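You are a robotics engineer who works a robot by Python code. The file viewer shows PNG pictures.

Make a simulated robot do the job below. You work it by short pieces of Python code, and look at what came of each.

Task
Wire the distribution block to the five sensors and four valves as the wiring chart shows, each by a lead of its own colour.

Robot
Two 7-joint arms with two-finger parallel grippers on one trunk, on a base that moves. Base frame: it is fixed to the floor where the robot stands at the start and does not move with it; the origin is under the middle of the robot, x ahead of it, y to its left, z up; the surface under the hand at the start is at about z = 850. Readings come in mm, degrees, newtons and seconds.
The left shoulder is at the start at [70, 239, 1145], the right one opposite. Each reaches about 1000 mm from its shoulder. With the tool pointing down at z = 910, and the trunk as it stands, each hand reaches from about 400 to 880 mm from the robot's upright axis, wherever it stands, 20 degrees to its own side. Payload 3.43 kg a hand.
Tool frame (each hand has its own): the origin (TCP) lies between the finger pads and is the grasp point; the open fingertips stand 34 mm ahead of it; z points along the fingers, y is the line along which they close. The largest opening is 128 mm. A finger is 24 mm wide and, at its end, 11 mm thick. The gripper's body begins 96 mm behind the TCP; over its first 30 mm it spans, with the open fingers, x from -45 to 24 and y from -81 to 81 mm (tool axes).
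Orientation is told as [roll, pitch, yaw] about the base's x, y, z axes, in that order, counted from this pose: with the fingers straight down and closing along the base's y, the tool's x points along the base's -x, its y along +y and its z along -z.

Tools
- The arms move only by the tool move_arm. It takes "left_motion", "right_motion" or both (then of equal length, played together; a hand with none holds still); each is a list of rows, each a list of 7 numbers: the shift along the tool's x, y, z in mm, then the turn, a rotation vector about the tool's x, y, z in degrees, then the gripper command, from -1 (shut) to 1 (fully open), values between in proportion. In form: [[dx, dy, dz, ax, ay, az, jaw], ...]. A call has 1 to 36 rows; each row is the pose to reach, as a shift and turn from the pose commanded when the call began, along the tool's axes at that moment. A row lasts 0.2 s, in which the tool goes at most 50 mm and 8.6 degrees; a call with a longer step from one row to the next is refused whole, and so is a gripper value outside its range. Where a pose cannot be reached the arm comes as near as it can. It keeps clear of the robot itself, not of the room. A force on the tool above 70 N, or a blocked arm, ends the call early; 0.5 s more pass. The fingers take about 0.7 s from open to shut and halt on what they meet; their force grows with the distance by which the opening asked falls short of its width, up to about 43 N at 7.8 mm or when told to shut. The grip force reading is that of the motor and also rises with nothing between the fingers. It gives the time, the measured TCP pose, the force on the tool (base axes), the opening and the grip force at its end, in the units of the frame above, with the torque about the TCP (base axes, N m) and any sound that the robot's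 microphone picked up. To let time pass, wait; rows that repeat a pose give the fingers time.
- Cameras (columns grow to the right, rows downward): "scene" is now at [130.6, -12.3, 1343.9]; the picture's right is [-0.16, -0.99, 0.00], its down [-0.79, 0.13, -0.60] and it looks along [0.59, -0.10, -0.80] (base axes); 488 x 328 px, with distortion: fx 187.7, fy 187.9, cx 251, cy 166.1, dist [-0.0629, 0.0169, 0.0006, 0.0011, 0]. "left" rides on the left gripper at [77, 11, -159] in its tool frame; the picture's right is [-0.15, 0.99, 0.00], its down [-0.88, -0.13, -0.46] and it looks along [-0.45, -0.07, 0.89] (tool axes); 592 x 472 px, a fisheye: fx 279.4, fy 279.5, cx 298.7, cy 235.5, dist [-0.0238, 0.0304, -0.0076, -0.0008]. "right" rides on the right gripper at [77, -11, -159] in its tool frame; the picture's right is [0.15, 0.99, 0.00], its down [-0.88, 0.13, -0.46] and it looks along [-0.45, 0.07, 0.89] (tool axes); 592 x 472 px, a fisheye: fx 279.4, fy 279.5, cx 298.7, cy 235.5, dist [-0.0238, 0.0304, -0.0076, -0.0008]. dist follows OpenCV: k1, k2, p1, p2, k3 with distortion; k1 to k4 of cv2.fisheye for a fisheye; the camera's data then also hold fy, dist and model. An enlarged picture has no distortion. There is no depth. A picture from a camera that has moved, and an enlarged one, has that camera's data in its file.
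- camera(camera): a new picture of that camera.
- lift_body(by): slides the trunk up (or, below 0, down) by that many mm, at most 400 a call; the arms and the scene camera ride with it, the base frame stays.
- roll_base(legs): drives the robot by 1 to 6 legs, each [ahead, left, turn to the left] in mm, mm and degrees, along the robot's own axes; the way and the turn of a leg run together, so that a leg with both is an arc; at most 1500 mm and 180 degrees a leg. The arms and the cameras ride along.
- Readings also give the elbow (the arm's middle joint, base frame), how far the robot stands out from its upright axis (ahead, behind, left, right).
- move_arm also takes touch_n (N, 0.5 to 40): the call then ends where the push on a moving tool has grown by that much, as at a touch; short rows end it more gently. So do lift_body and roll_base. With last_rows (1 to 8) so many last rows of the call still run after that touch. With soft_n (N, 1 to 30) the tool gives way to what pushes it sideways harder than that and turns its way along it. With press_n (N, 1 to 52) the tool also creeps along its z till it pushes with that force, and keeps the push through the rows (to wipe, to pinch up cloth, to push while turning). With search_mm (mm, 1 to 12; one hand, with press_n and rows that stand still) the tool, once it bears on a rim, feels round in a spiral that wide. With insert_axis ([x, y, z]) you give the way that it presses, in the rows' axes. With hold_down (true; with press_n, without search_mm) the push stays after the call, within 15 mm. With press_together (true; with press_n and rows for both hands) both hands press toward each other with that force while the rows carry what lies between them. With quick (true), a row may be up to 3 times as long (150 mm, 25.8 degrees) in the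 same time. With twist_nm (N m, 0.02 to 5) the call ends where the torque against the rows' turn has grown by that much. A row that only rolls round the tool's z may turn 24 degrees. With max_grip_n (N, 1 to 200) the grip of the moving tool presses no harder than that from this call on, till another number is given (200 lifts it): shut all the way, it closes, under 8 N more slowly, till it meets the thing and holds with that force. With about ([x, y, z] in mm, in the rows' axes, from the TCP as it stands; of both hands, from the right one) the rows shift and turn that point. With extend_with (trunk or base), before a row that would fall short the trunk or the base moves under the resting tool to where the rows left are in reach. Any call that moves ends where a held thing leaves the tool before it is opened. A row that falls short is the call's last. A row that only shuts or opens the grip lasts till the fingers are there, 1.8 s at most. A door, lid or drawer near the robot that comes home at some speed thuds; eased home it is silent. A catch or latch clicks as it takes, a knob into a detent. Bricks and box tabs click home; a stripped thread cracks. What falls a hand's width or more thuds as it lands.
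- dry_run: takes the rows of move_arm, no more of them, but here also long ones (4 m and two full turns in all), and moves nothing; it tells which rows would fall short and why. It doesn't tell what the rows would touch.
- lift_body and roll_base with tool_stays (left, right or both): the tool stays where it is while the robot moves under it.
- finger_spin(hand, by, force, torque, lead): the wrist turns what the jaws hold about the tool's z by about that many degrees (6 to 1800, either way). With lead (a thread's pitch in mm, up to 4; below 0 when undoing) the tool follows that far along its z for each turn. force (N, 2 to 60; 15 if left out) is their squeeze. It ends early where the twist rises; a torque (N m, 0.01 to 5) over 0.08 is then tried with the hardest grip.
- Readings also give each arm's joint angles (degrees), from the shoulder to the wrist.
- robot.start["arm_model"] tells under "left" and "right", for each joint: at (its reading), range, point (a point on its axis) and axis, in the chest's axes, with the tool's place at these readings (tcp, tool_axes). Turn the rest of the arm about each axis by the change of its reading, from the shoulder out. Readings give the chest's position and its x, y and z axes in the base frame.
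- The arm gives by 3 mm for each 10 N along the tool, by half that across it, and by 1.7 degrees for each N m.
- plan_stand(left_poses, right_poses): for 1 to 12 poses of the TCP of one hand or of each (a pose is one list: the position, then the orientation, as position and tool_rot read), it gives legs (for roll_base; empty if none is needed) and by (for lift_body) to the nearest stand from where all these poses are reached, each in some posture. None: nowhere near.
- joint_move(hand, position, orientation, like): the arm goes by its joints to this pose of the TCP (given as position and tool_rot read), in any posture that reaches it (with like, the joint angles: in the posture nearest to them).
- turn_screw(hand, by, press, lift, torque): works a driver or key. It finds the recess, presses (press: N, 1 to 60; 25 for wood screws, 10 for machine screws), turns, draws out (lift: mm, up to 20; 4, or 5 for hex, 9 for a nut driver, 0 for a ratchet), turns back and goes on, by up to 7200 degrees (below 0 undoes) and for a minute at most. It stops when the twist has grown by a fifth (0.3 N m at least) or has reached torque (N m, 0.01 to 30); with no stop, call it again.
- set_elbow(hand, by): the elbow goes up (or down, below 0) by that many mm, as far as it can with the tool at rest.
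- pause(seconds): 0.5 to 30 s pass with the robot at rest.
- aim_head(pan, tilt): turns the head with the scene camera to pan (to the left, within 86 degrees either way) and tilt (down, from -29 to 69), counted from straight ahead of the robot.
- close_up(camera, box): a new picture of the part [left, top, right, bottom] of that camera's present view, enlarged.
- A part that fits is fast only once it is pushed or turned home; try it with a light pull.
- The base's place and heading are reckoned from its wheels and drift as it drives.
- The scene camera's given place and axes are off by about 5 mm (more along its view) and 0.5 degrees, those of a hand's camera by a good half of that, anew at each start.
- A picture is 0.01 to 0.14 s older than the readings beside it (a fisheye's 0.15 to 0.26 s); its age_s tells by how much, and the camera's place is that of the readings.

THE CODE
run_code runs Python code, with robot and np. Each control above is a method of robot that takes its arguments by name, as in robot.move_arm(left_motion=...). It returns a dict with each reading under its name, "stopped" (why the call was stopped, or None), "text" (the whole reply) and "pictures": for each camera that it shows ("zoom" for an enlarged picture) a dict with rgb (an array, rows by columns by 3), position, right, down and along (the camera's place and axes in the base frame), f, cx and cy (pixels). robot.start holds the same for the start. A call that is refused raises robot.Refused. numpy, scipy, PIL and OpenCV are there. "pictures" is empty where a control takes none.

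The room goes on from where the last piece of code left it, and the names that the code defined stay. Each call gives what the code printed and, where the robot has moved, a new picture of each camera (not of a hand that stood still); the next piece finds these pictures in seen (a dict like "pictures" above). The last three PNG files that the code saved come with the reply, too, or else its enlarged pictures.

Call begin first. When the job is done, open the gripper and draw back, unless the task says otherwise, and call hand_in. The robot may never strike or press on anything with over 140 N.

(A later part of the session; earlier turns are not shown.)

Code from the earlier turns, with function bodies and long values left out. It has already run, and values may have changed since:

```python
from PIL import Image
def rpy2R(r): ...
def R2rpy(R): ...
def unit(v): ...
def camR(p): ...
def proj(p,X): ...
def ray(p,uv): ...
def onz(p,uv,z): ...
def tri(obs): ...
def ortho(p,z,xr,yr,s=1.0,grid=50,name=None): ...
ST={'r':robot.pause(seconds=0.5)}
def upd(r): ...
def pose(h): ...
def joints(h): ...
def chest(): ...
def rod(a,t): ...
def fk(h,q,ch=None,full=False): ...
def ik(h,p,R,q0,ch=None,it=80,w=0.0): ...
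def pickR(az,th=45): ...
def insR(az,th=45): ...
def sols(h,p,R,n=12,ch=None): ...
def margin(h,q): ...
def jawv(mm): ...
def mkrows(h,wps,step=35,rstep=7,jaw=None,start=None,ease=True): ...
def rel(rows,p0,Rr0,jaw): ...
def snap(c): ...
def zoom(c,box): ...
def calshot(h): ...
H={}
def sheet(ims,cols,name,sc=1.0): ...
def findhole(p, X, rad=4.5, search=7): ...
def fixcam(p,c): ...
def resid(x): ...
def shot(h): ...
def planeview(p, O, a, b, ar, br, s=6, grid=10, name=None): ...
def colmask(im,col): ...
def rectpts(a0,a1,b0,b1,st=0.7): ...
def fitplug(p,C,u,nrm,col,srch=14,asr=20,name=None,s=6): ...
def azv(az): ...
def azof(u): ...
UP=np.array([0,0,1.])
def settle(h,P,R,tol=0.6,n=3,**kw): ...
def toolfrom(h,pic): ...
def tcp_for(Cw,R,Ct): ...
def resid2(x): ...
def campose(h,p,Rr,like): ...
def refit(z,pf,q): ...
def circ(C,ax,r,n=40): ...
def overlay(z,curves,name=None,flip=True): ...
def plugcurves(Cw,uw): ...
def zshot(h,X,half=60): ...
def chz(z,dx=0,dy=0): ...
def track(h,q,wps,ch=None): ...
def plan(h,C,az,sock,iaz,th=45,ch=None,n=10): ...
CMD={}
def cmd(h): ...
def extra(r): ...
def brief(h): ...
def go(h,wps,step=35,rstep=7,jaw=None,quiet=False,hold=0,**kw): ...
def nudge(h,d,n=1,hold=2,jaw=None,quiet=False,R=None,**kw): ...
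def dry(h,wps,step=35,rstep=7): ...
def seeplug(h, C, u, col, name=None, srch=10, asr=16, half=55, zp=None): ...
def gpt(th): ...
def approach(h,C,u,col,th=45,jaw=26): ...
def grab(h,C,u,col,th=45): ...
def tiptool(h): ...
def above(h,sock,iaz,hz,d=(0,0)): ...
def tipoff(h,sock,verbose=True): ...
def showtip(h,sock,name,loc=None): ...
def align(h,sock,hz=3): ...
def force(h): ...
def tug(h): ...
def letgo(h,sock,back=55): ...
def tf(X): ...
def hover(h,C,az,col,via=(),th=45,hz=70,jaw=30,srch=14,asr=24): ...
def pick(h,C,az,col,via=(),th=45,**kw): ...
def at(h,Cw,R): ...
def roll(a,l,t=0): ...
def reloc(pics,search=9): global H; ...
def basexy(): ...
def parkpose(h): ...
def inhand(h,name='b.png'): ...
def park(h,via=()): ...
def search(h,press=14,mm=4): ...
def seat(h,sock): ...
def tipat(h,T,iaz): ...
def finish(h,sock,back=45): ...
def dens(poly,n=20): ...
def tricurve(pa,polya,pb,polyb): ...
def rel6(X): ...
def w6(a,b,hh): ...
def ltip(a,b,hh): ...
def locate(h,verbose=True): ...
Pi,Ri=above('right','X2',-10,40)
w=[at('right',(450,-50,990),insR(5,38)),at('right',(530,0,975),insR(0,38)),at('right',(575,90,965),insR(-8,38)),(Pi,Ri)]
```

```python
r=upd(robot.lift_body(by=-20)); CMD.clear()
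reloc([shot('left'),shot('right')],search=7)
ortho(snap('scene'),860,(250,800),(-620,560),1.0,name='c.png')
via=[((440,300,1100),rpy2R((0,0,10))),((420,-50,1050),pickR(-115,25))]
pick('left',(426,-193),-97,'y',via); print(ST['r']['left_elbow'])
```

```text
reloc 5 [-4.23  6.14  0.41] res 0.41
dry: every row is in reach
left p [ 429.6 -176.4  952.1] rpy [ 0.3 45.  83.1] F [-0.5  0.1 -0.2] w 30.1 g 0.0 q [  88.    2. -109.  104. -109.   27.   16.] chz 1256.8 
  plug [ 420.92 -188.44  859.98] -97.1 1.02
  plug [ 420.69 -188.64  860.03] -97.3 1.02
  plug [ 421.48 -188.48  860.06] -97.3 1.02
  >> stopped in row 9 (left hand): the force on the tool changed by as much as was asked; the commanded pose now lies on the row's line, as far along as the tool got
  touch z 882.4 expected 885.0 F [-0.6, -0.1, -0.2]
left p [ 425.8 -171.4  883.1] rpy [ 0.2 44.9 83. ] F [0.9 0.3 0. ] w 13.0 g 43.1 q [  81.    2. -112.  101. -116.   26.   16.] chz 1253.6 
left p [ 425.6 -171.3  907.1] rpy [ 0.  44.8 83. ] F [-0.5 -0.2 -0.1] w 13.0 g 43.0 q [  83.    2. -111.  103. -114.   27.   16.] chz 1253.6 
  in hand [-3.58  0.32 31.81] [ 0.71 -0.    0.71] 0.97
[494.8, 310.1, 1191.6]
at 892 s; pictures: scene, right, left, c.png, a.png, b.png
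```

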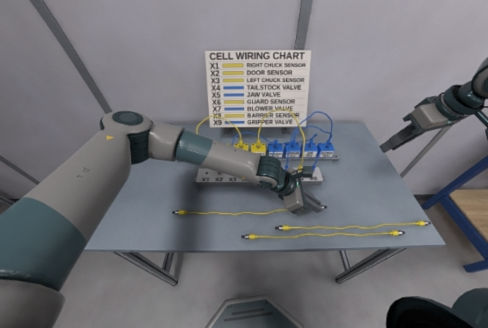

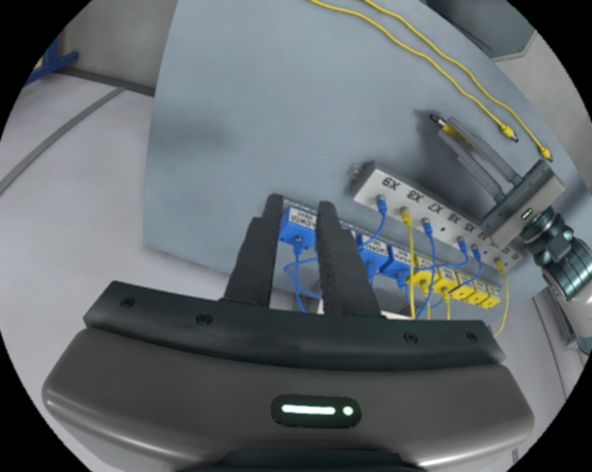

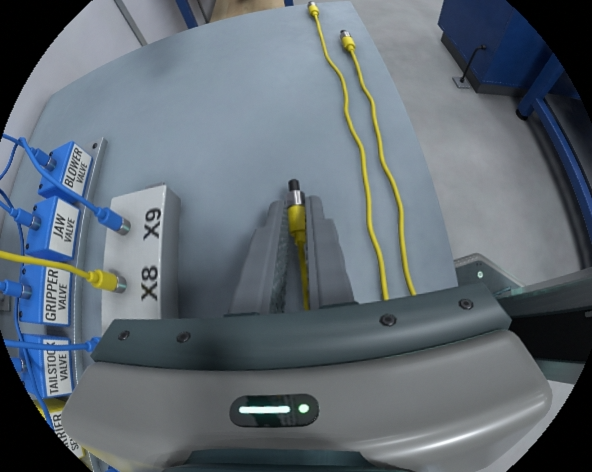

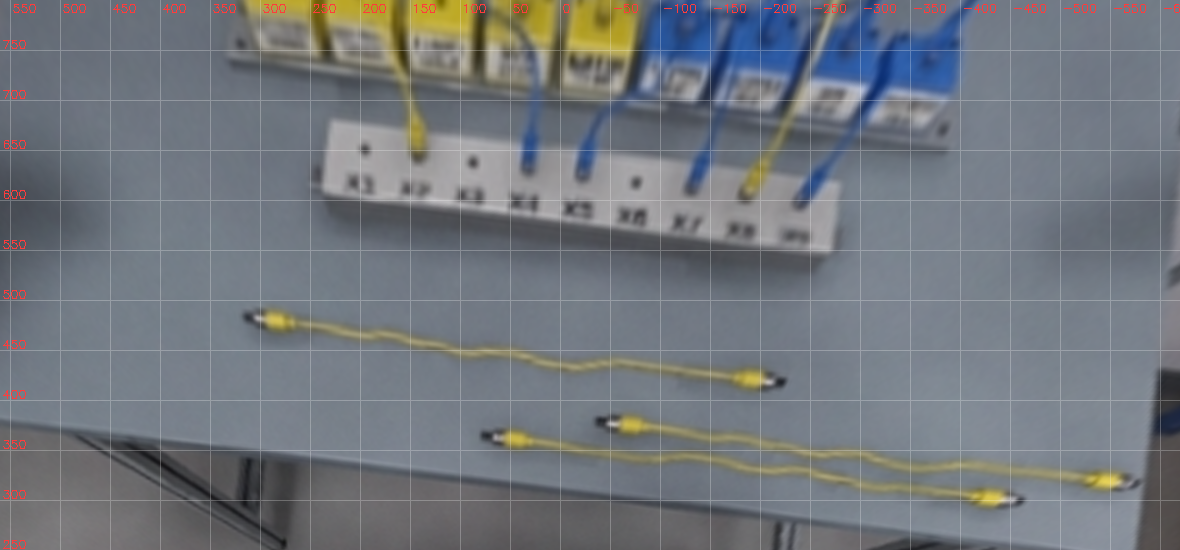

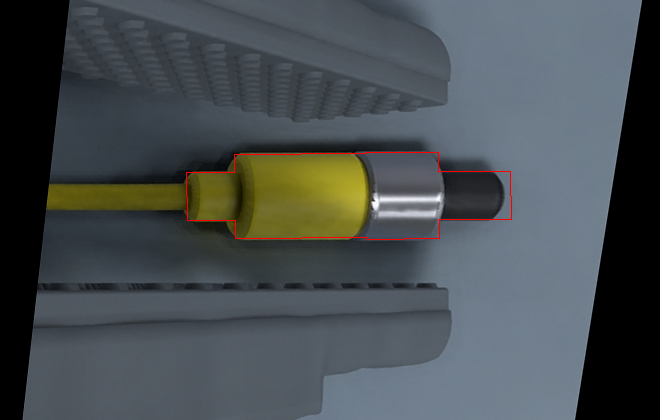

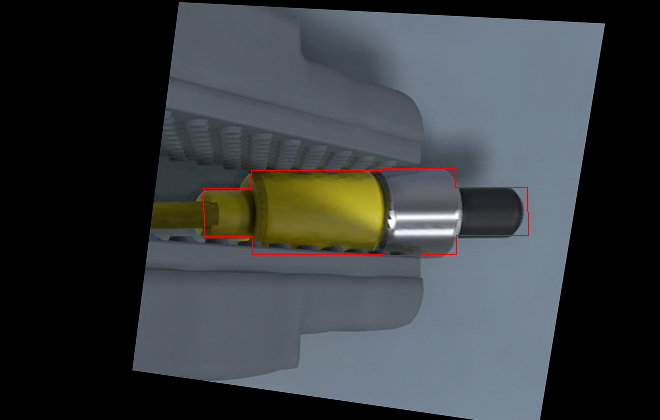

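```python
Rp=cmd('left')[1]
Pi,Ri=above('left','X6',-10,30)
w=[at('left',(430,-170,950),Rp),(Pi+[-85,-20,40],Ri)]
w2=[(Pi+[-20,0,12],Ri),(Pi,Ri)]
if dry('left',w+w2):
    go('left',w,step=16,rstep=5)
    r=go('left',w2,step=10,touch_n=3.5,hold=1)
    loc=tipoff('left','X6'); print(loc[0]); showtip('left','X6','a.png',loc)
    overlay(zshot('right',[560,0,920],70),[],'b.png');
```

```text
dry: every row is in reach
left p [ 486.8  -87.3 1002.9] rpy [  0. -45. -10.] F [-0.5  0.   0.4] w 13.0 g 43.5 q [ 108.  -15. -116.  116. -126.   82.  -47.] chz 1252.6 
left p [571.4 -65.8 964.8] rpy [  0.1 -45.  -10.1] F [ 0.4 -0.8  0.7] w 12.9 g 43.1 q [ 104.  -10. -123.  108. -133.   72.  -54.] chz 1252.6 
  holes ['X1', 'X3', 'X6'] shift [-0.22 -0.98  0.83] rot [-0.01  0.03 -0.04] res 0.07
[-0.58 -0.17 29.54]
at 903 s; pictures: scene, left, a.png, b.png
```

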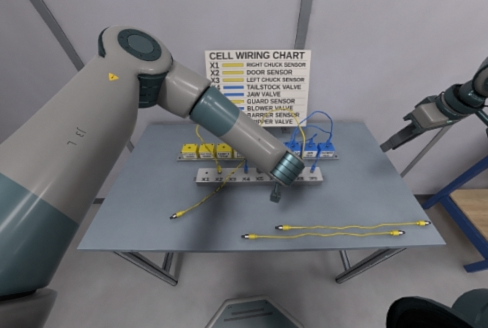

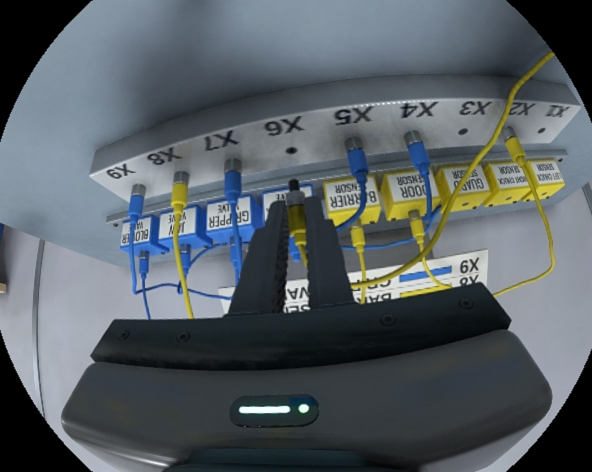

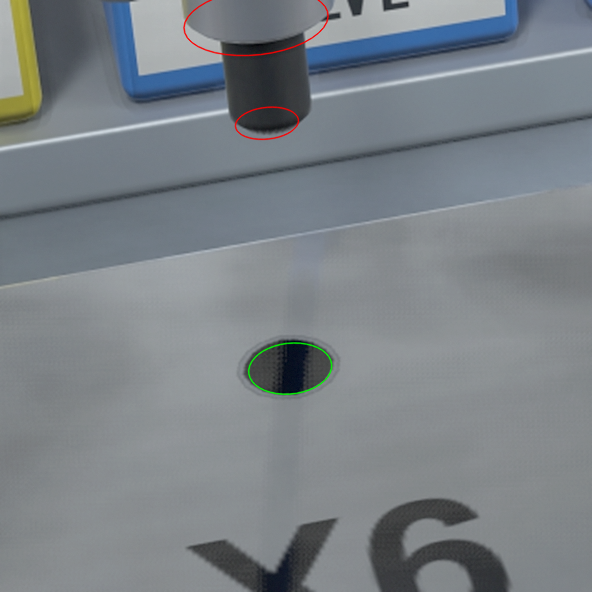

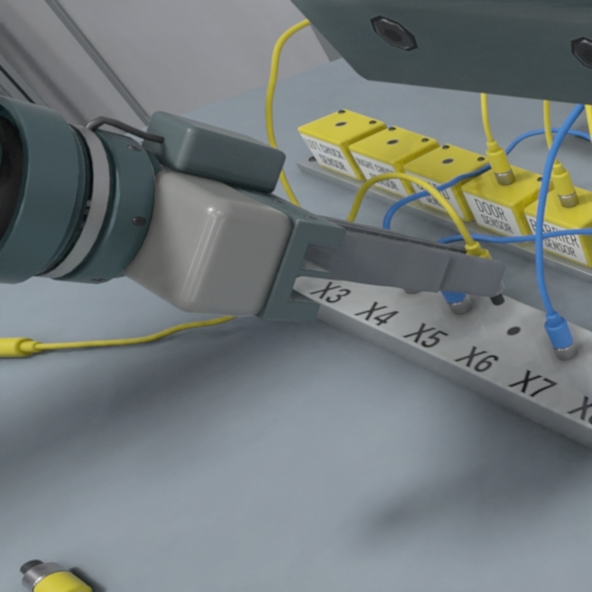

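```python
align('left','X6')
if finish('left','X6',55):
    nudge('left',[-15,-10,90],n=9,hold=0,touch_n=3.5)
    park('left',[((450,100,1110),insR(-15,70))])
    ortho(snap('scene'),860,(250,800),(-620,560),1.0,name='b.png')
```

```text
holes ['X1', 'X3', 'X6'] shift [-0.22 -0.97  0.83] rot [-0.01  0.03 -0.04] res 0.07
  off [-0.58 -0.15 29.54]
  holes ['X1', 'X3'] shift [-0.39 -0.47 -0.59] rot [ 0.01  0.   -0.05] res 0.06
  off [ 0.46 -0.86  2.78]
  holes ['X1', 'X3'] shift [ 0.68 -1.36 -0.2 ] rot [-0.01 -0.04  0.  ] res 0.02
  off [ 0.61 -1.7   3.03]
    0 929.0 [ 1.1 -2.6  3.5] 
    1 928.0 [ 2.6 -0.3  4.8] 
    2 927.6 [ 2.  -2.   8.1] 
    depth [ 0.92  0.58 -7.49]
    3 925.7 [ 0.7 -1.7 11. ] 
  >> heard: snap
    4 923.2 [ 2.4 -1.3  8.7] snap
    5 921.6 [ 2.1 -0.7  9.7] snap
    6 921.5 [ 1.6 -1.  15.1] snap
  tip [  0.02  -0.09 -12.51] snapped True
  pull [ 3.7 -2.7 -3.7] rise 0.4
left p [533.7 -55.8 959.6] rpy [  0.1 -45.2 -10. ] F [ 0.7 -0.5 -0.1] w 25.0 g 0.0 q [ 100.   -9. -121.  114. -136.   80.  -52.] chz 1256.5 
left p [ 518.6  -66.9 1051. ] rpy [  0.1 -45.2 -10.1] F [ 0.2 -0.2 -0.2] w 25.0 g 0.0 q [ 109.   -8. -112.  117. -125.   82.  -56.] chz 1256.5 
dry: every row is in reach
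left p [ 499.7  543.1 1132.5] rpy [  0.1 -19.2 -19.9] F [-0.1 -0.6  0. ] w 25.0 g 0.1 q [ 121.   83. -106.  121.  -86.   82. -161.] chz 1253.1
at 931 s; pictures: scene, left, a.png, b.png
```

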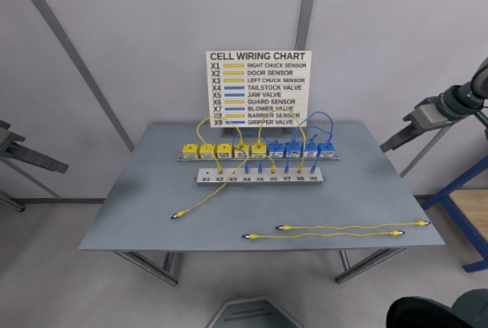

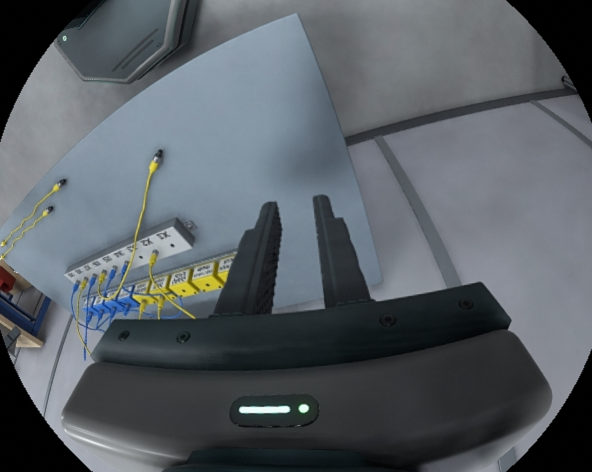

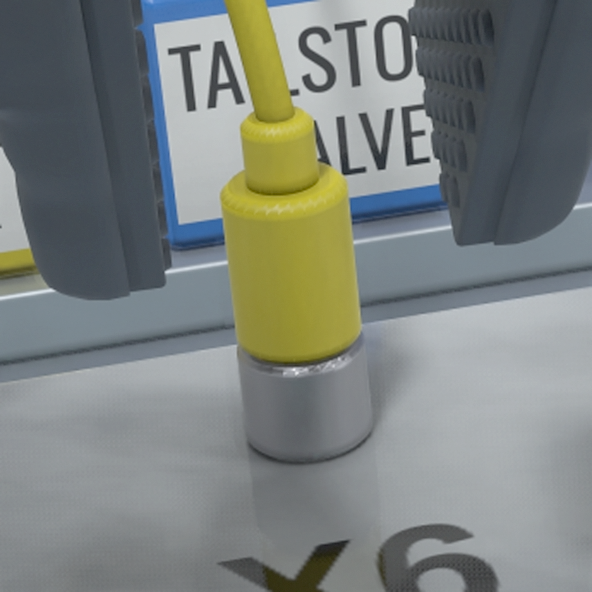

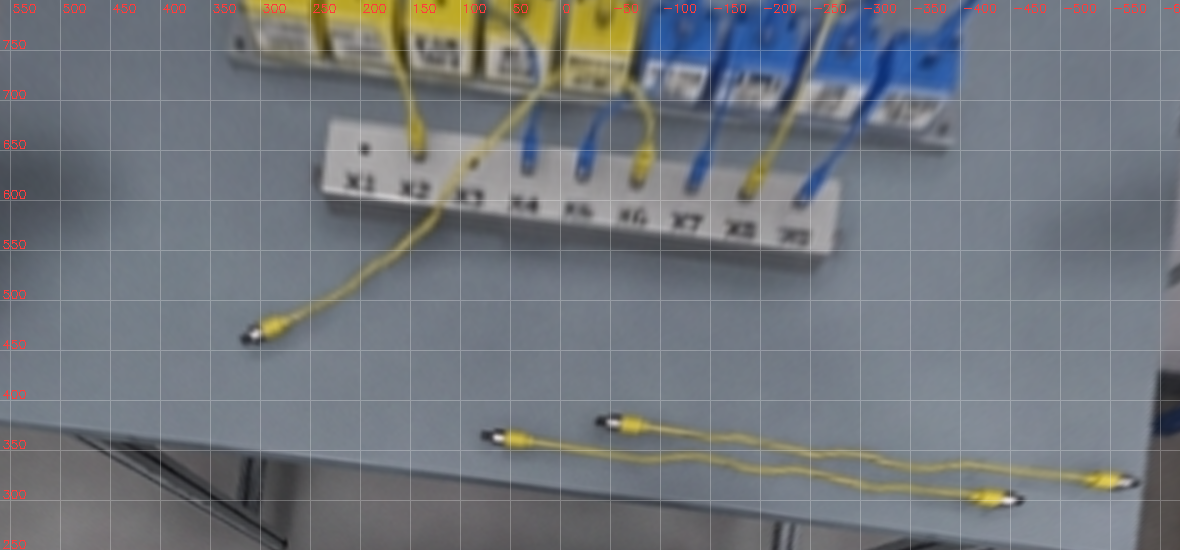

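```python
roll(0,190)
reloc([shot('left'),shot('right')],search=10)
via=[((420,30,1130),rpy2R((0,0,-20))),((450,200,1070),pickR(115,25))]
pick('right',(472,288),112,'y',via); print(ST['r']['right_elbow'])
```

```text
base [-5.2, 286.4, -0.7] None
reloc 8 [ 1.05 -2.07 -0.23] res 0.17
dry: every row is in reach
right p [477.9 274.2 955.4] rpy [  0.  45. -68.] F [ 0.5 -0.4  0.6] w 30.2 g 0.0 q [  82.   36. -100.  111.  -66.   46.  -55.] chz 1253.6 
  plug [474.24 284.62 860.01] 113.7 1.0
  plug [474.4  285.71 859.96] 113.7 0.97
  plug [474.33 285.28 860.  ] 113.8 0.98
  >> stopped in row 10 (right hand): the force on the tool changed by as much as was asked; the commanded pose now lies on the row's line, as far along as the tool got
  touch z 882.6 expected 885.0 F [-0.7, 0.5, 0.5]
right p [480.9 269.4 882.7] rpy [ -0.4  45.  -66.3] F [-0.6  0.1  0.2] w 13.1 g 42.9 q [  74.   35. -100.  104.  -67.   46.  -63.] chz 1253.7 
right p [482.4 270.5 907.7] rpy [ -0.4  45.  -66.3] F [ 0.2  0.7 -0.7] w 13.1 g 42.7 q [ 76.  36. -99. 106. -66.  48. -61.] chz 1253.7 
  in hand [-3.55 -0.4  31.84] [ 0.71 -0.01  0.71] 0.94
[418.8, -187.6, 1161.7]
at 946 s; pictures: scene, right, left, a.png, b.png
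```

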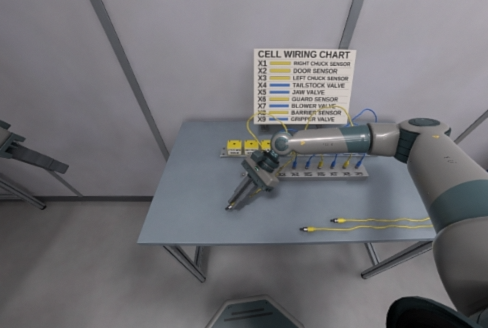

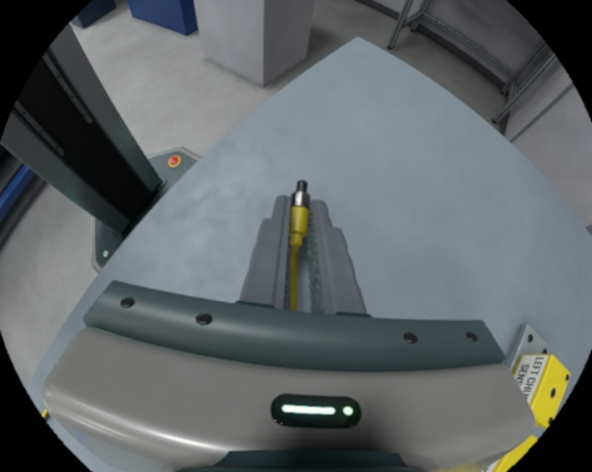

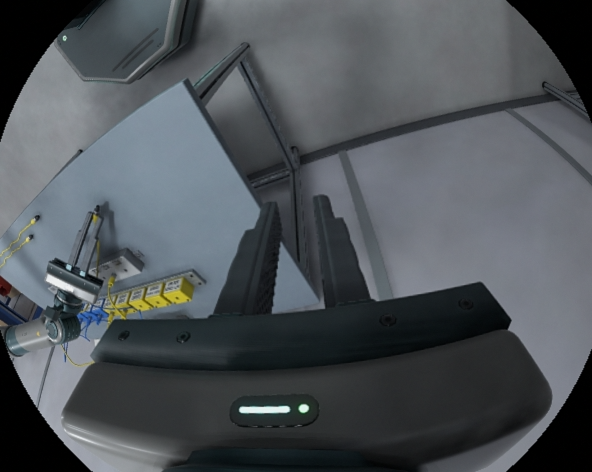

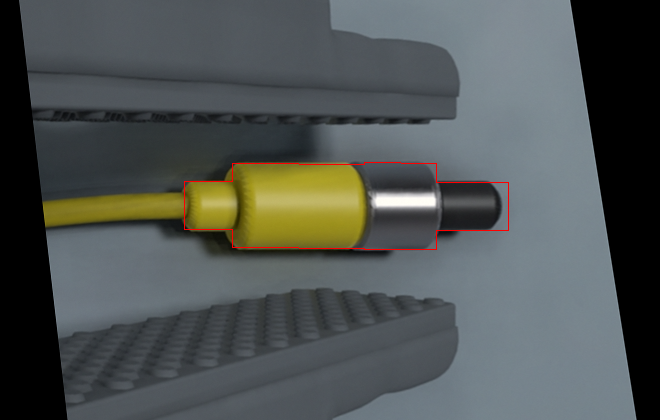

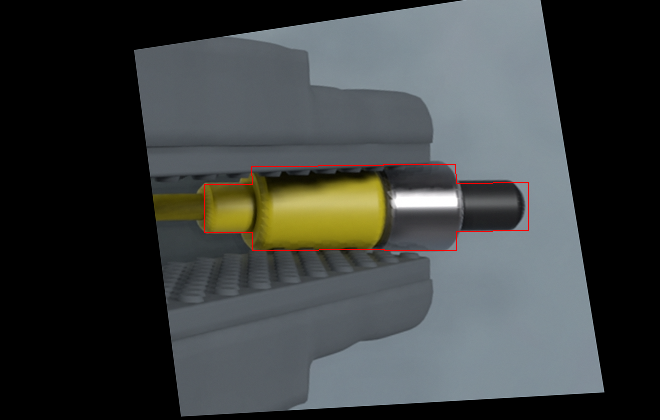

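```python
Rp=cmd('right')[1]
w=[at('right',(478,270,965),Rp),at('right',(495,228,985),insR(-70))]
w2=[tipat('right',(555,150,1020),-76),tipat('right',(635,100,1045),-82),tipat('right',(725,105,1030),-85)]
if dry('right',w+w2):
    go('right',w,step=12,rstep=4)
    go('right',w2,step=10,rstep=4,touch_n=3)
    Image.fromarray(zshot('scene',[660,60,1000],70)['rgb']).save('b.png')
    overlay(zshot('right',H['D3']+[0,20,40],120),[],'a.png')
```

```text
dry: every row is in reach
right p [ 487.1  252.3 1004.9] rpy [  0.6 -45.  -70.3] F [ 0.2 -1.1  0.1] w 13.0 g 43.0 q [ 111.  -11. -124.  106.  -80.   94.   -4.] chz 1255.3 
right p [ 723.6  131.4 1083.6] rpy [  0.4 -44.7 -84.7] F [0.5 0.6 0.2] w 13.0 g 43.0 q [ 109.   -1. -130.   64.  -83.   98.  -42.] chz 1253.6
at 966 s; pictures: scene, right, b.png, a.png
```

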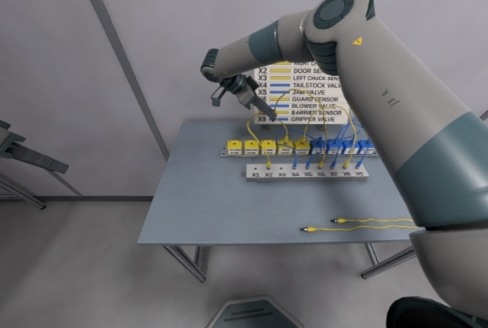

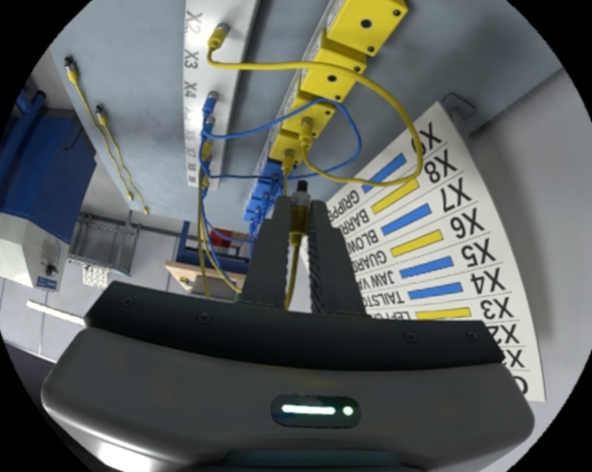

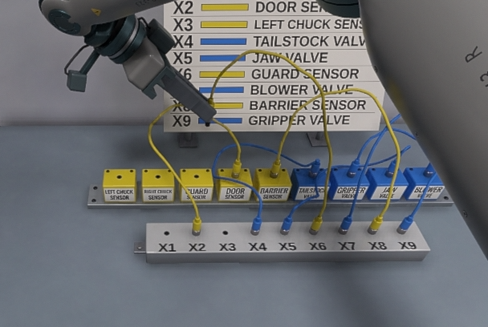

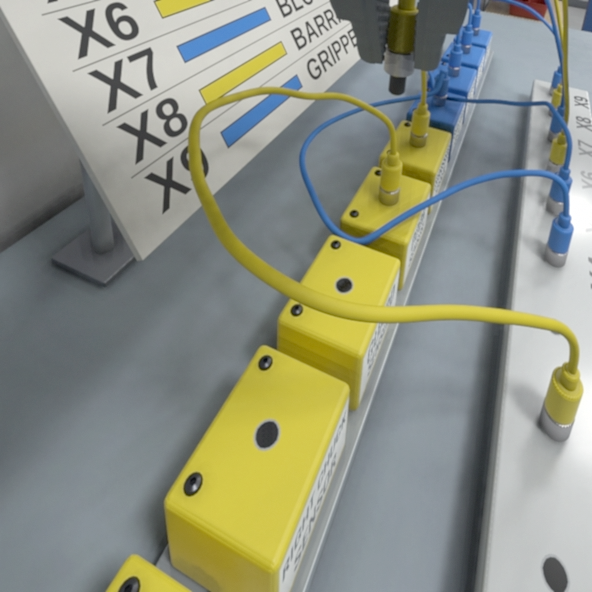

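```python
P3,Ri3=above('right','D3',-85,28)
w=[(P3+[0,0,30],Ri3),(P3,Ri3)]
if dry('right',w):
    r=go('right',w,step=10,rstep=4,touch_n=3,hold=1)
    if not r['stopped']: align('right','D3')
Image.fromarray(zshot('scene',[680,100,980],60)['rgb']).save('b.png')
```

```text
dry: every row is in reach
right p [742.7 139.1 989.1] rpy [  0.2 -44.8 -85.2] F [ 0.6 -0.4 -0.9] w 13.0 g 43.1 q [  98.   -5. -131.   54.  -88.   96.  -42.] chz 1252.5 
  holes ['D2', 'D3', 'X1', 'X3'] shift [ 0.49 -1.36  0.42] rot [-0.08  0.17  0.3 ] res 0.6
  off [ 1.91  0.55 30.93]
  holes ['D2', 'X1', 'X3'] shift [-0.68 -0.28  1.37] rot [0.02 0.05 0.27] res 0.72
  off [-0.04 -0.63  2.03]
  holes ['D2', 'X1', 'X3'] shift [-0.31 -0.28 -0.79] rot [0.05 0.08 0.32] res 0.84
  off [ 0.14 -0.33  1.64]
at 972 s; pictures: scene, right, a.png, b.png
```

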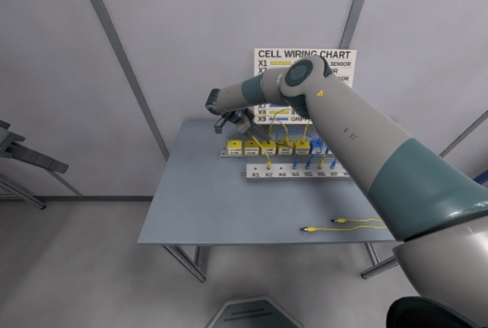

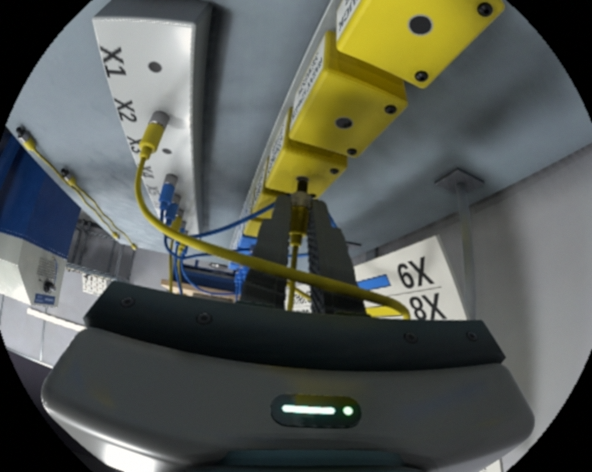

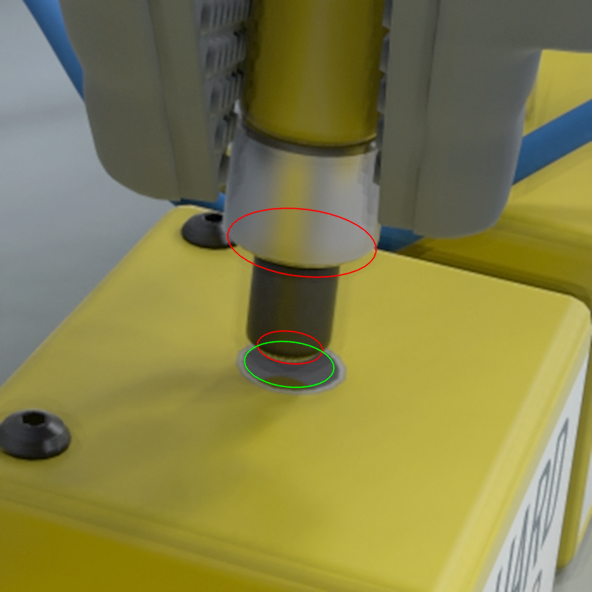

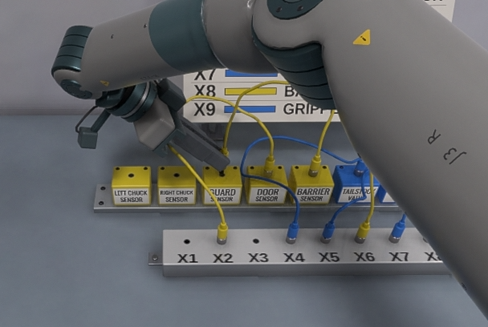

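```python
if finish('right','D3'):
    r=nudge('right',[-10,20,110],n=14,hold=0,touch_n=3.0)
    w=[((660,240,1150),insR(-60,80))]
    if not r['stopped'] and dry('right',w): go('right',w,step=20)
    z=zshot('right',[690,180,910],110); overlay(z,[],'c.png')
Image.fromarray(zshot('scene',[660,80,960],70)['rgb']).save('b.png')
```

```text
>> stopped in row 8 (right hand): the force on the tool changed by as much as was asked; the commanded pose now lies on the row's line, as far along as the tool got
    0 955.6 [-1.7 -1.9  2.9] 
    1 953.7 [-1.5 -2.3  4. ] 
    2 953.3 [-3.2 -2.3  3. ] 
    3 951.6 [-1.6 -3.   6.6] 
    4 950.9 [-4.6 -2.1  8.7] 
    5 950.3 [-2.3 -2.  10.1] 
  >> heard: snap
    6 947.0 [-2.8 -2.3  8.7] snap
    7 946.1 [-2.7 -1.3  9.8] snap
    8 946.0 [-2.3 -2.1 13.5] snap
  tip [ -0.07  -1.21 -13.23] snapped True
  pull [-1.1 -3.5 -3.8] rise 0.4
right p [736.  170.9 976.9] rpy [  0.1 -45.  -85. ] F [ 0.7  0.6 -0.2] w 25.0 g 0.0 q [  94.   -8. -126.   49.  -92.   99.  -42.] chz 1255.8 
right p [ 726.   189.9 1087.8] rpy [  0.1 -45.  -84.9] F [0.2 0.5 0.6] w 25.0 g 0.1 q [ 104.   -7. -122.   54.  -89.  106.  -44.] chz 1255.8 
dry: every row is in reach
right p [ 658.8  240.7 1151.4] rpy [  0.5  -9.8 -59.8] F [0.1 0.6 0.9] w 25.0 g 0.0 q [ 110.   12. -102.   81.  -78.   91.  -54.] chz 1256.6
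at 998 s; pictures: scene, right, a.png, c.png, b.png
```

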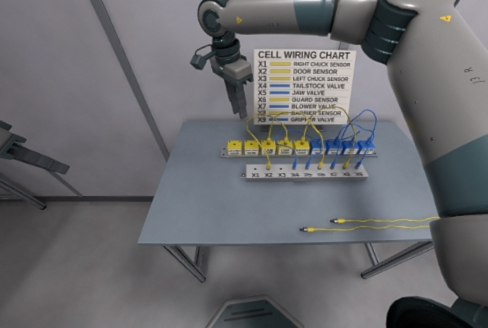

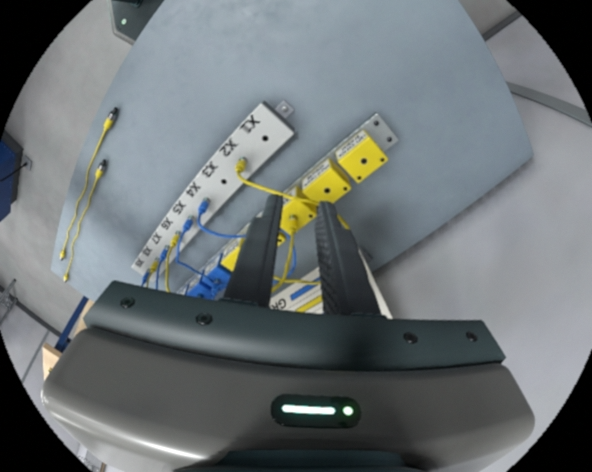

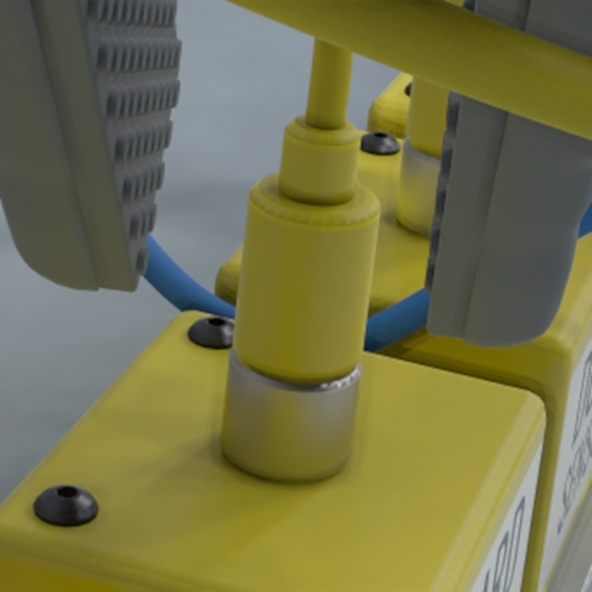

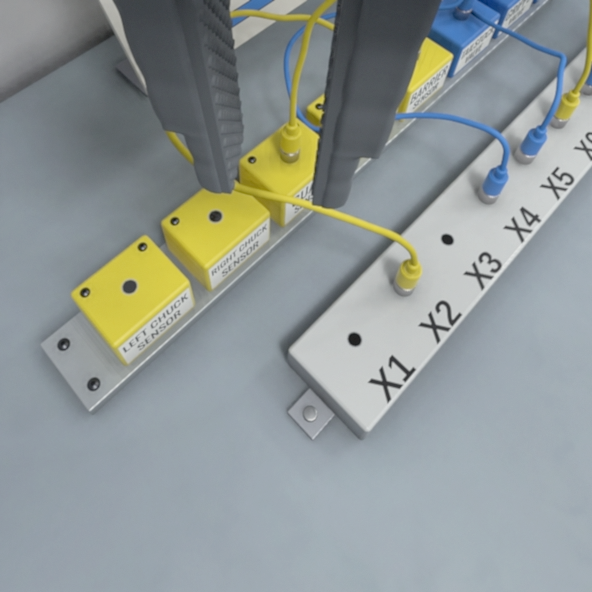

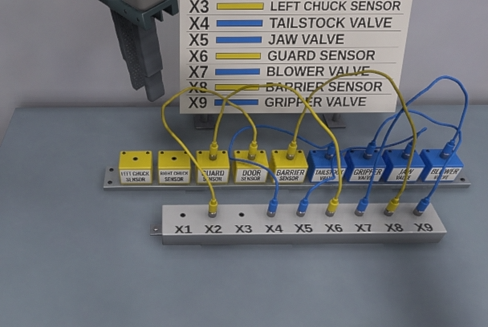

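```python
w=[((500,200,1150),insR(-30,85)),((420,30,1140),rpy2R((0,0,-20)))]
if dry('right',w): go('right',w)
roll(0,-200)
ortho(snap('scene'),860,(250,800),(-620,560),1.0,name='c.png')
via=[((380,-30,1060),pickR(95,25))]
pick('right',(364,45),83,'y',via); print(ST['r']['right_elbow'])
```

```text
dry: every row is in reach
right p [ 420.2   27.2 1138.9] rpy [  0.6  -0.1 -19.7] F [-0.9  0.1  0.1] w 25.0 g 0.1 q [113.  56. -95. 134. -71.  91. -83.] chz 1254.7 
base [-5.7, 86.2, -0.9] None
dry: right hand would fall short: row 4, 5 (row 4: joint 4 at its end (1 is at the shoulder); short by 54.0 mm and 16.0 degrees; the last pose is in reach with the trunk moved by 50.0 mm; with extend_with the robot looks for a place from which the rows are in reach)
(None, (array([ 367.95,    8.71, 1023.35]), array([  0.6 ,  38.34, -92.64]), array([  77.68,   51.06,  -85.7 ,  144.  , -101.87,   54.9 ,    5.27])))
[309.8, -495.5, 1358.6]
at 1003 s; pictures: scene, right, left, c.png
```

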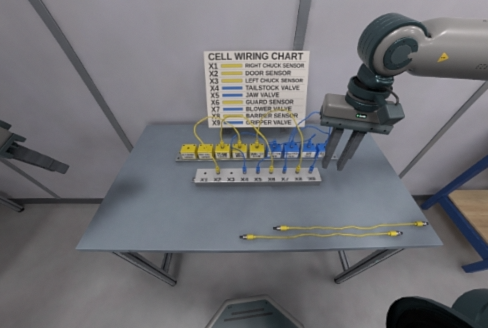

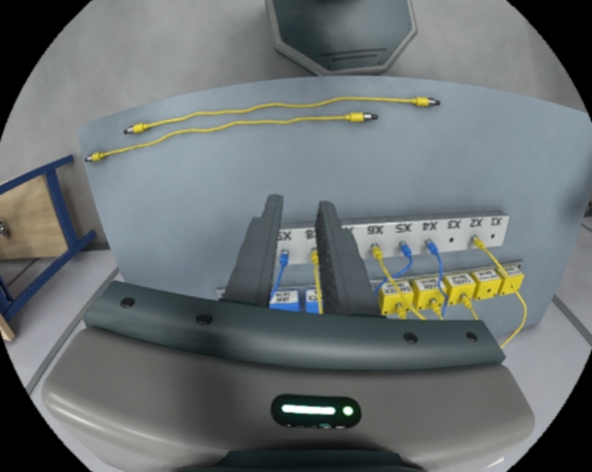

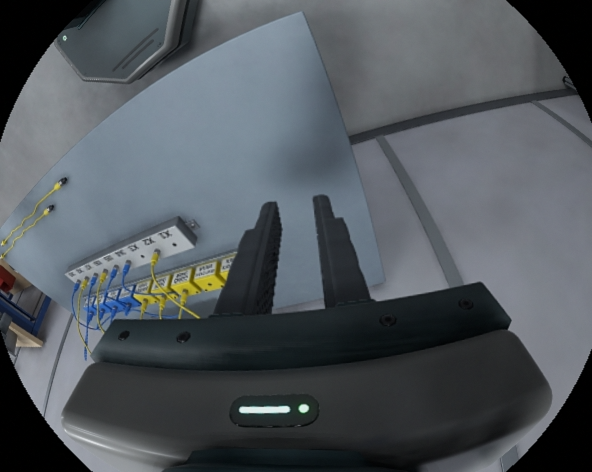

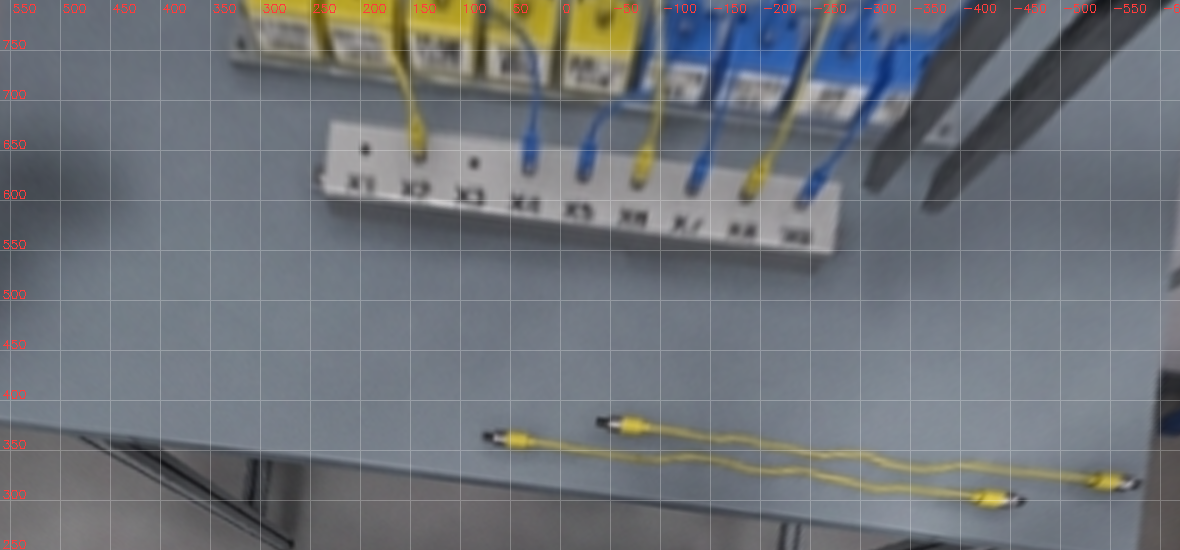

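```python
roll(-130,-80)
via=[((370,-150,1060),pickR(95,25))]
pick('right',(377,-70),83,'y',via); print(ST['r']['right_elbow'])
```

```text
base [-136.9, 4.1, -0.7] None
dry: every row is in reach
right p [375.7 -86.7 955.1] rpy [  0.3  45.1 -96.7] F [-0.2 -0.1 -0.2] w 30.0 g 0.1 q [  82.   51. -103.  121.  -90.   33.  -21.] chz 1254.7 
  plug [376.21 -70.14 859.94] 83.0 1.0
  plug [376.33 -69.31 859.99] 82.9 0.99
  plug [376.34 -69.83 859.97] 82.9 0.95
  >> stopped in row 10 (right hand): the force on the tool changed by as much as was asked; the commanded pose now lies on the row's line, as far along as the tool got
  touch z 881.4 expected 885.0 F [-0.5, 1.0, -0.5]
right p [373.9 -87.5 881.6] rpy [  0.   45.  -97.4] F [-0.7  0.5 -0.3] w 12.8 g 42.9 q [  75.   49. -105.  116.  -94.   28.  -23.] chz 1255.2 
right p [374.4 -87.1 906. ] rpy [  0.   45.  -97.4] F [ 0.9  0.  -0.1] w 12.8 g 43.0 q [  77.   50. -104.  118.  -94.   30.  -22.] chz 1255.2 
  in hand [-4.03 -0.36 31.36] [ 0.71 -0.01  0.71] 0.94
[217.2, -548.5, 1182.6]
at 1018 s; pictures: scene, right, left, a.png, b.png
```

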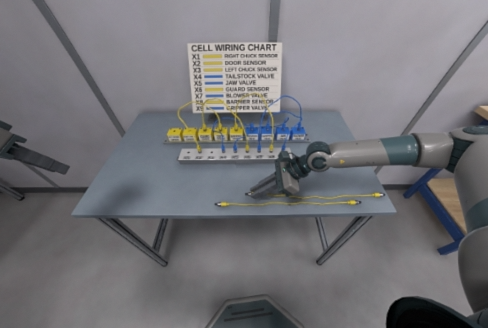

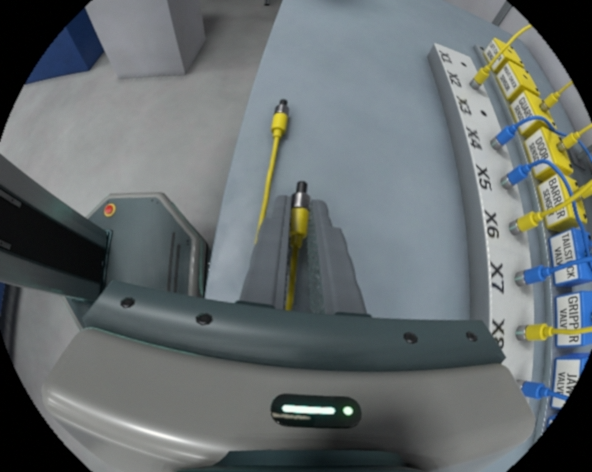

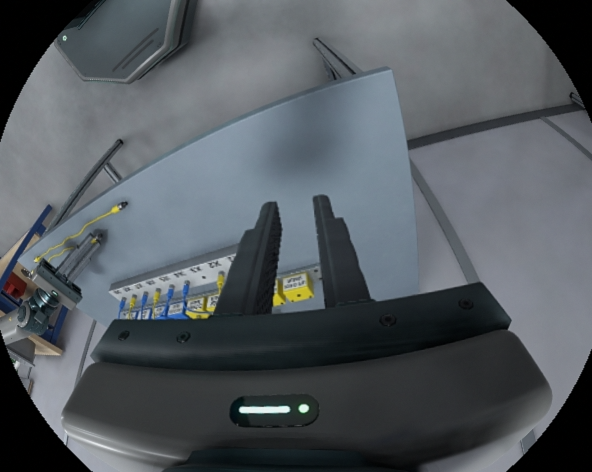

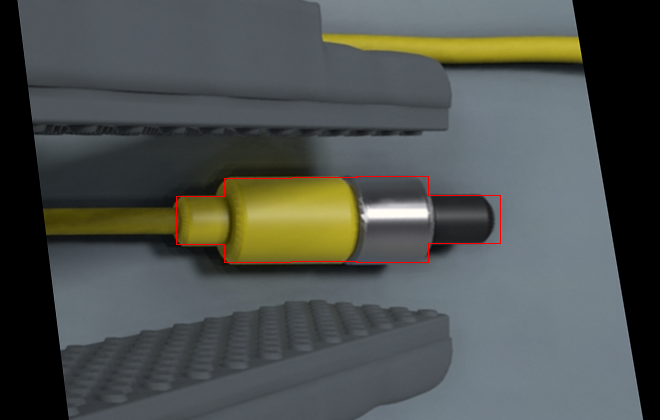

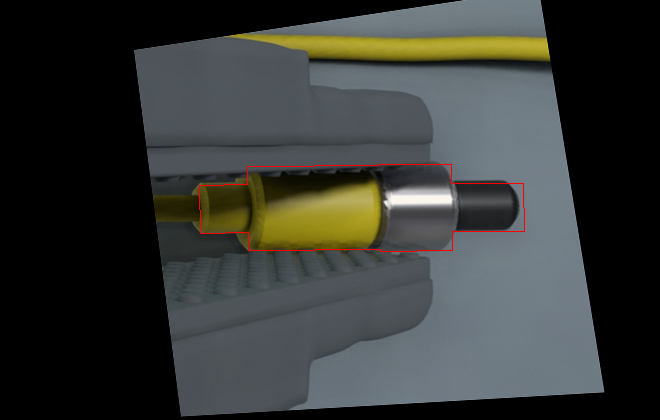

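```python
Rp=cmd('right')[1]
w=[at('right',(410,20,925),Rp),at('right',(455,200,935),Rp)]
if dry('right',w): go('right',w,step=14)
upd(robot.aim_head(pan=84,tilt=30))
pl_=snap('scene'); Image.fromarray(pl_['rgb']).save('a.png')
ortho(pl_,0,(-1200,1400),(200,2600),0.3,grid=200,name='b.png')
upd(robot.aim_head(pan=-7,tilt=48)); print(ST['r']['stands out'])
```

```text
dry: every row is in reach
right p [453.1 182.1 960.4] rpy [  0.   45.  -97.4] F [-0.3 -0.5 -0.1] w 12.7 g 42.8 q [ 82.  13. -98.  94. -98.  35.  -1.] chz 1255.8 
[647.0, 299.0, 739.0, 370.0]
at 1027 s; pictures: scene, right, a.png, b.png
```

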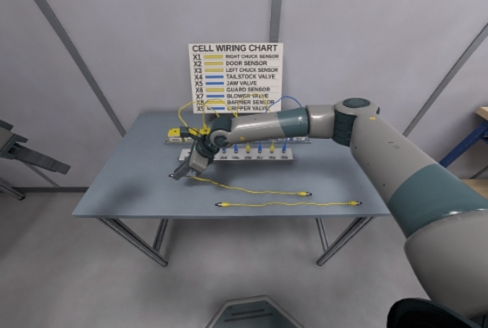

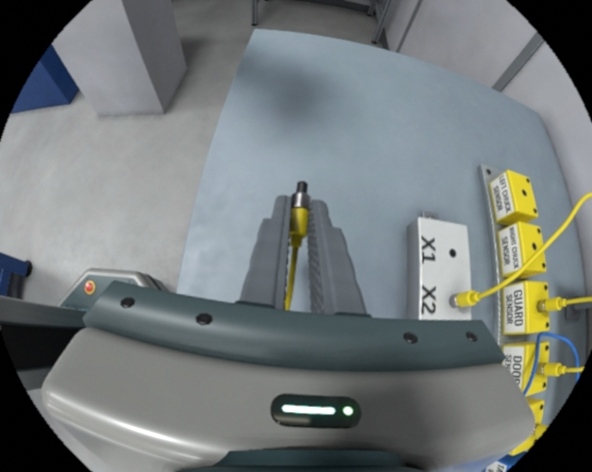

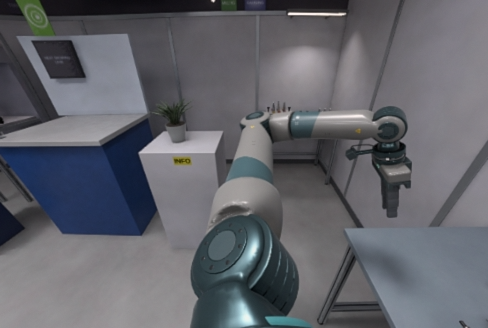

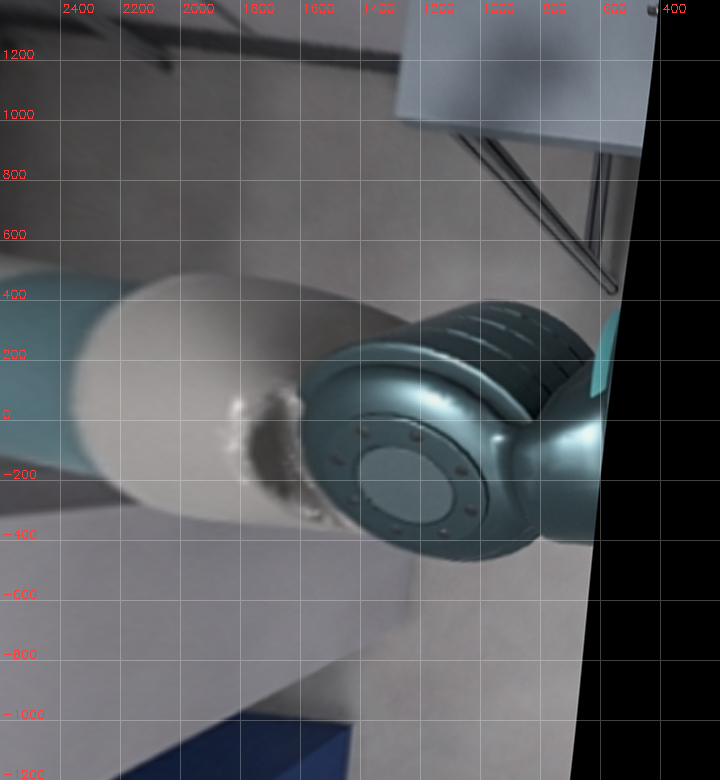

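```python
r=upd(robot.roll_base(legs=[[125,0,0]],tool_stays='right')); extra(r); CMD.clear(); brief('right')
roll(0,430); brief('right')
reloc([shot('left'),shot('right')],search=12)
ortho(snap('scene'),860,(250,850),(-300,750),1.0,name='b.png');
```

```text
right p [455.4 183.2 961. ] rpy [  0.   45.  -97.3] F [-0.8  0.2 -0.9] w 12.7 g 43.2 q [  78.   14.  -97.  116. -125.   45.   28.] chz 1255.0 
base [-4.4, 431.5, -0.1] None
right p [458.5 614.5 959.1] rpy [ -0.1  44.9 -97.3] F [-0.2 -0.2 -0.5] w 12.7 g 42.9 q [  78.   14.  -97.  116. -125.   45.   28.] chz 1255.7 
numpy/_core/fromnumeric.py:3860: RuntimeWarning: Mean of empty slice.
  return _methods._mean(a, axis=axis, dtype=dtype,
numpy/_core/_methods.py:144: RuntimeWarning: invalid value encountered in scalar divide
  ret = ret.dtype.type(ret / rcount)
Traceback (most recent call last):
  File "code112", line 4, in <module>
    reloc([shot('left'),shot('right')],search=12)
    ~~~~~^^^^^^^^^^^^^^^^^^^^^^^^^^^^^^^^^^^^^^^^
  File "code39", line 16, in reloc
    o=least_squares(lambda x:np.r_[np.concatenate([proj(pf,T(x,H[n]))-uv for pf,n,uv in obs]),x[2]*1.0],np.zeros(3),loss='soft_l1',f_scale=0.7)
  File "code39", line 16, in <lambda>
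    o=least_squares(lambda x:np.r_[np.concatenate([proj(pf,T(x,H[n]))-uv for pf,n,uv in obs]),x[2]*1.0],np.zeros(3),loss='soft_l1',f_scale=0.7)
                                   ~~~~~~~~~~~~~~^^^^^^^^^^^^^^^^^^^^^^^^^^^^^^^^^^^^^^^^^^^^
ValueError: need at least one array to concatenate
at 1033 s; pictures: scene, right, left
```

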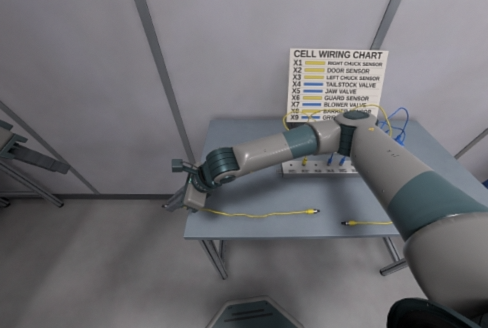

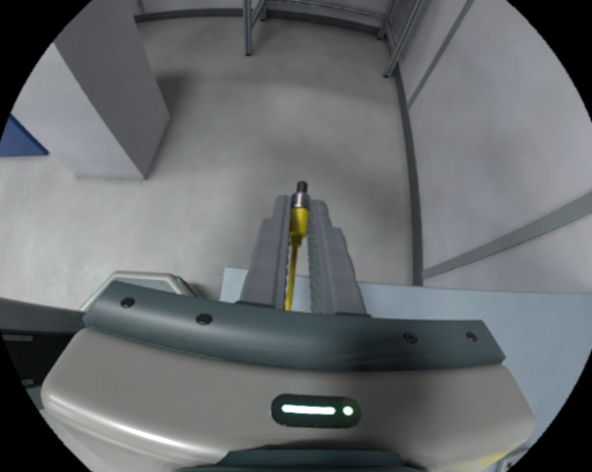

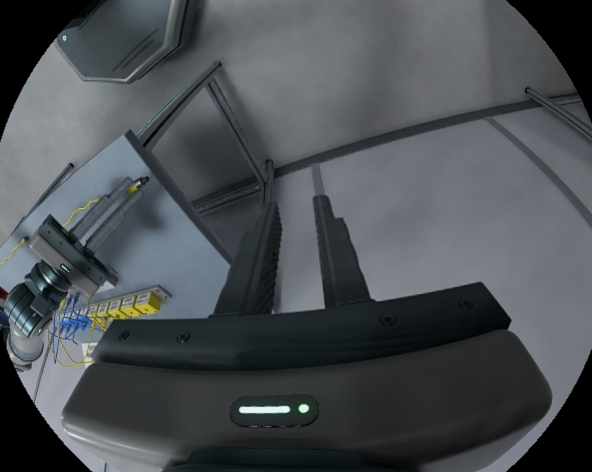

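```python
w=[at('right',(560,590,965),pickR(72,40)),at('right',(660,490,1000),rpy2R((0,0,-95))),at('right',(735,360,1000),insR(-85))]
if dry('right',w):
    go('right',w,step=14,rstep=4)
    reloc([shot('right')],search=14); reloc([shot('right')],search=6)
    z=zshot('right',H['D2']+[-20,20,40],100); overlay(z,[(circ(H[n],UP,4.4),(0,255,0)) for n in ('D1','D2','X1')],'a.png')
    Image.fromarray(zshot('scene',[620,220,950],75)['rgb']).save('b.png')
```

```text
dry: every row is in reach
right p [ 732.5  384.3 1020.1] rpy [  0.  -45.  -84.9] F [ 0.1 -0.6 -0.5] w 12.7 g 43.0 q [  94.  -15. -122.   38.  -93.  105.  -48.] chz 1259.0 
reloc 2 [-2.33  4.15  0.24] res 0.24
reloc 2 [0.19 0.17 0.14] res 0.17
at 1041 s; pictures: scene, right, a.png, b.png
```

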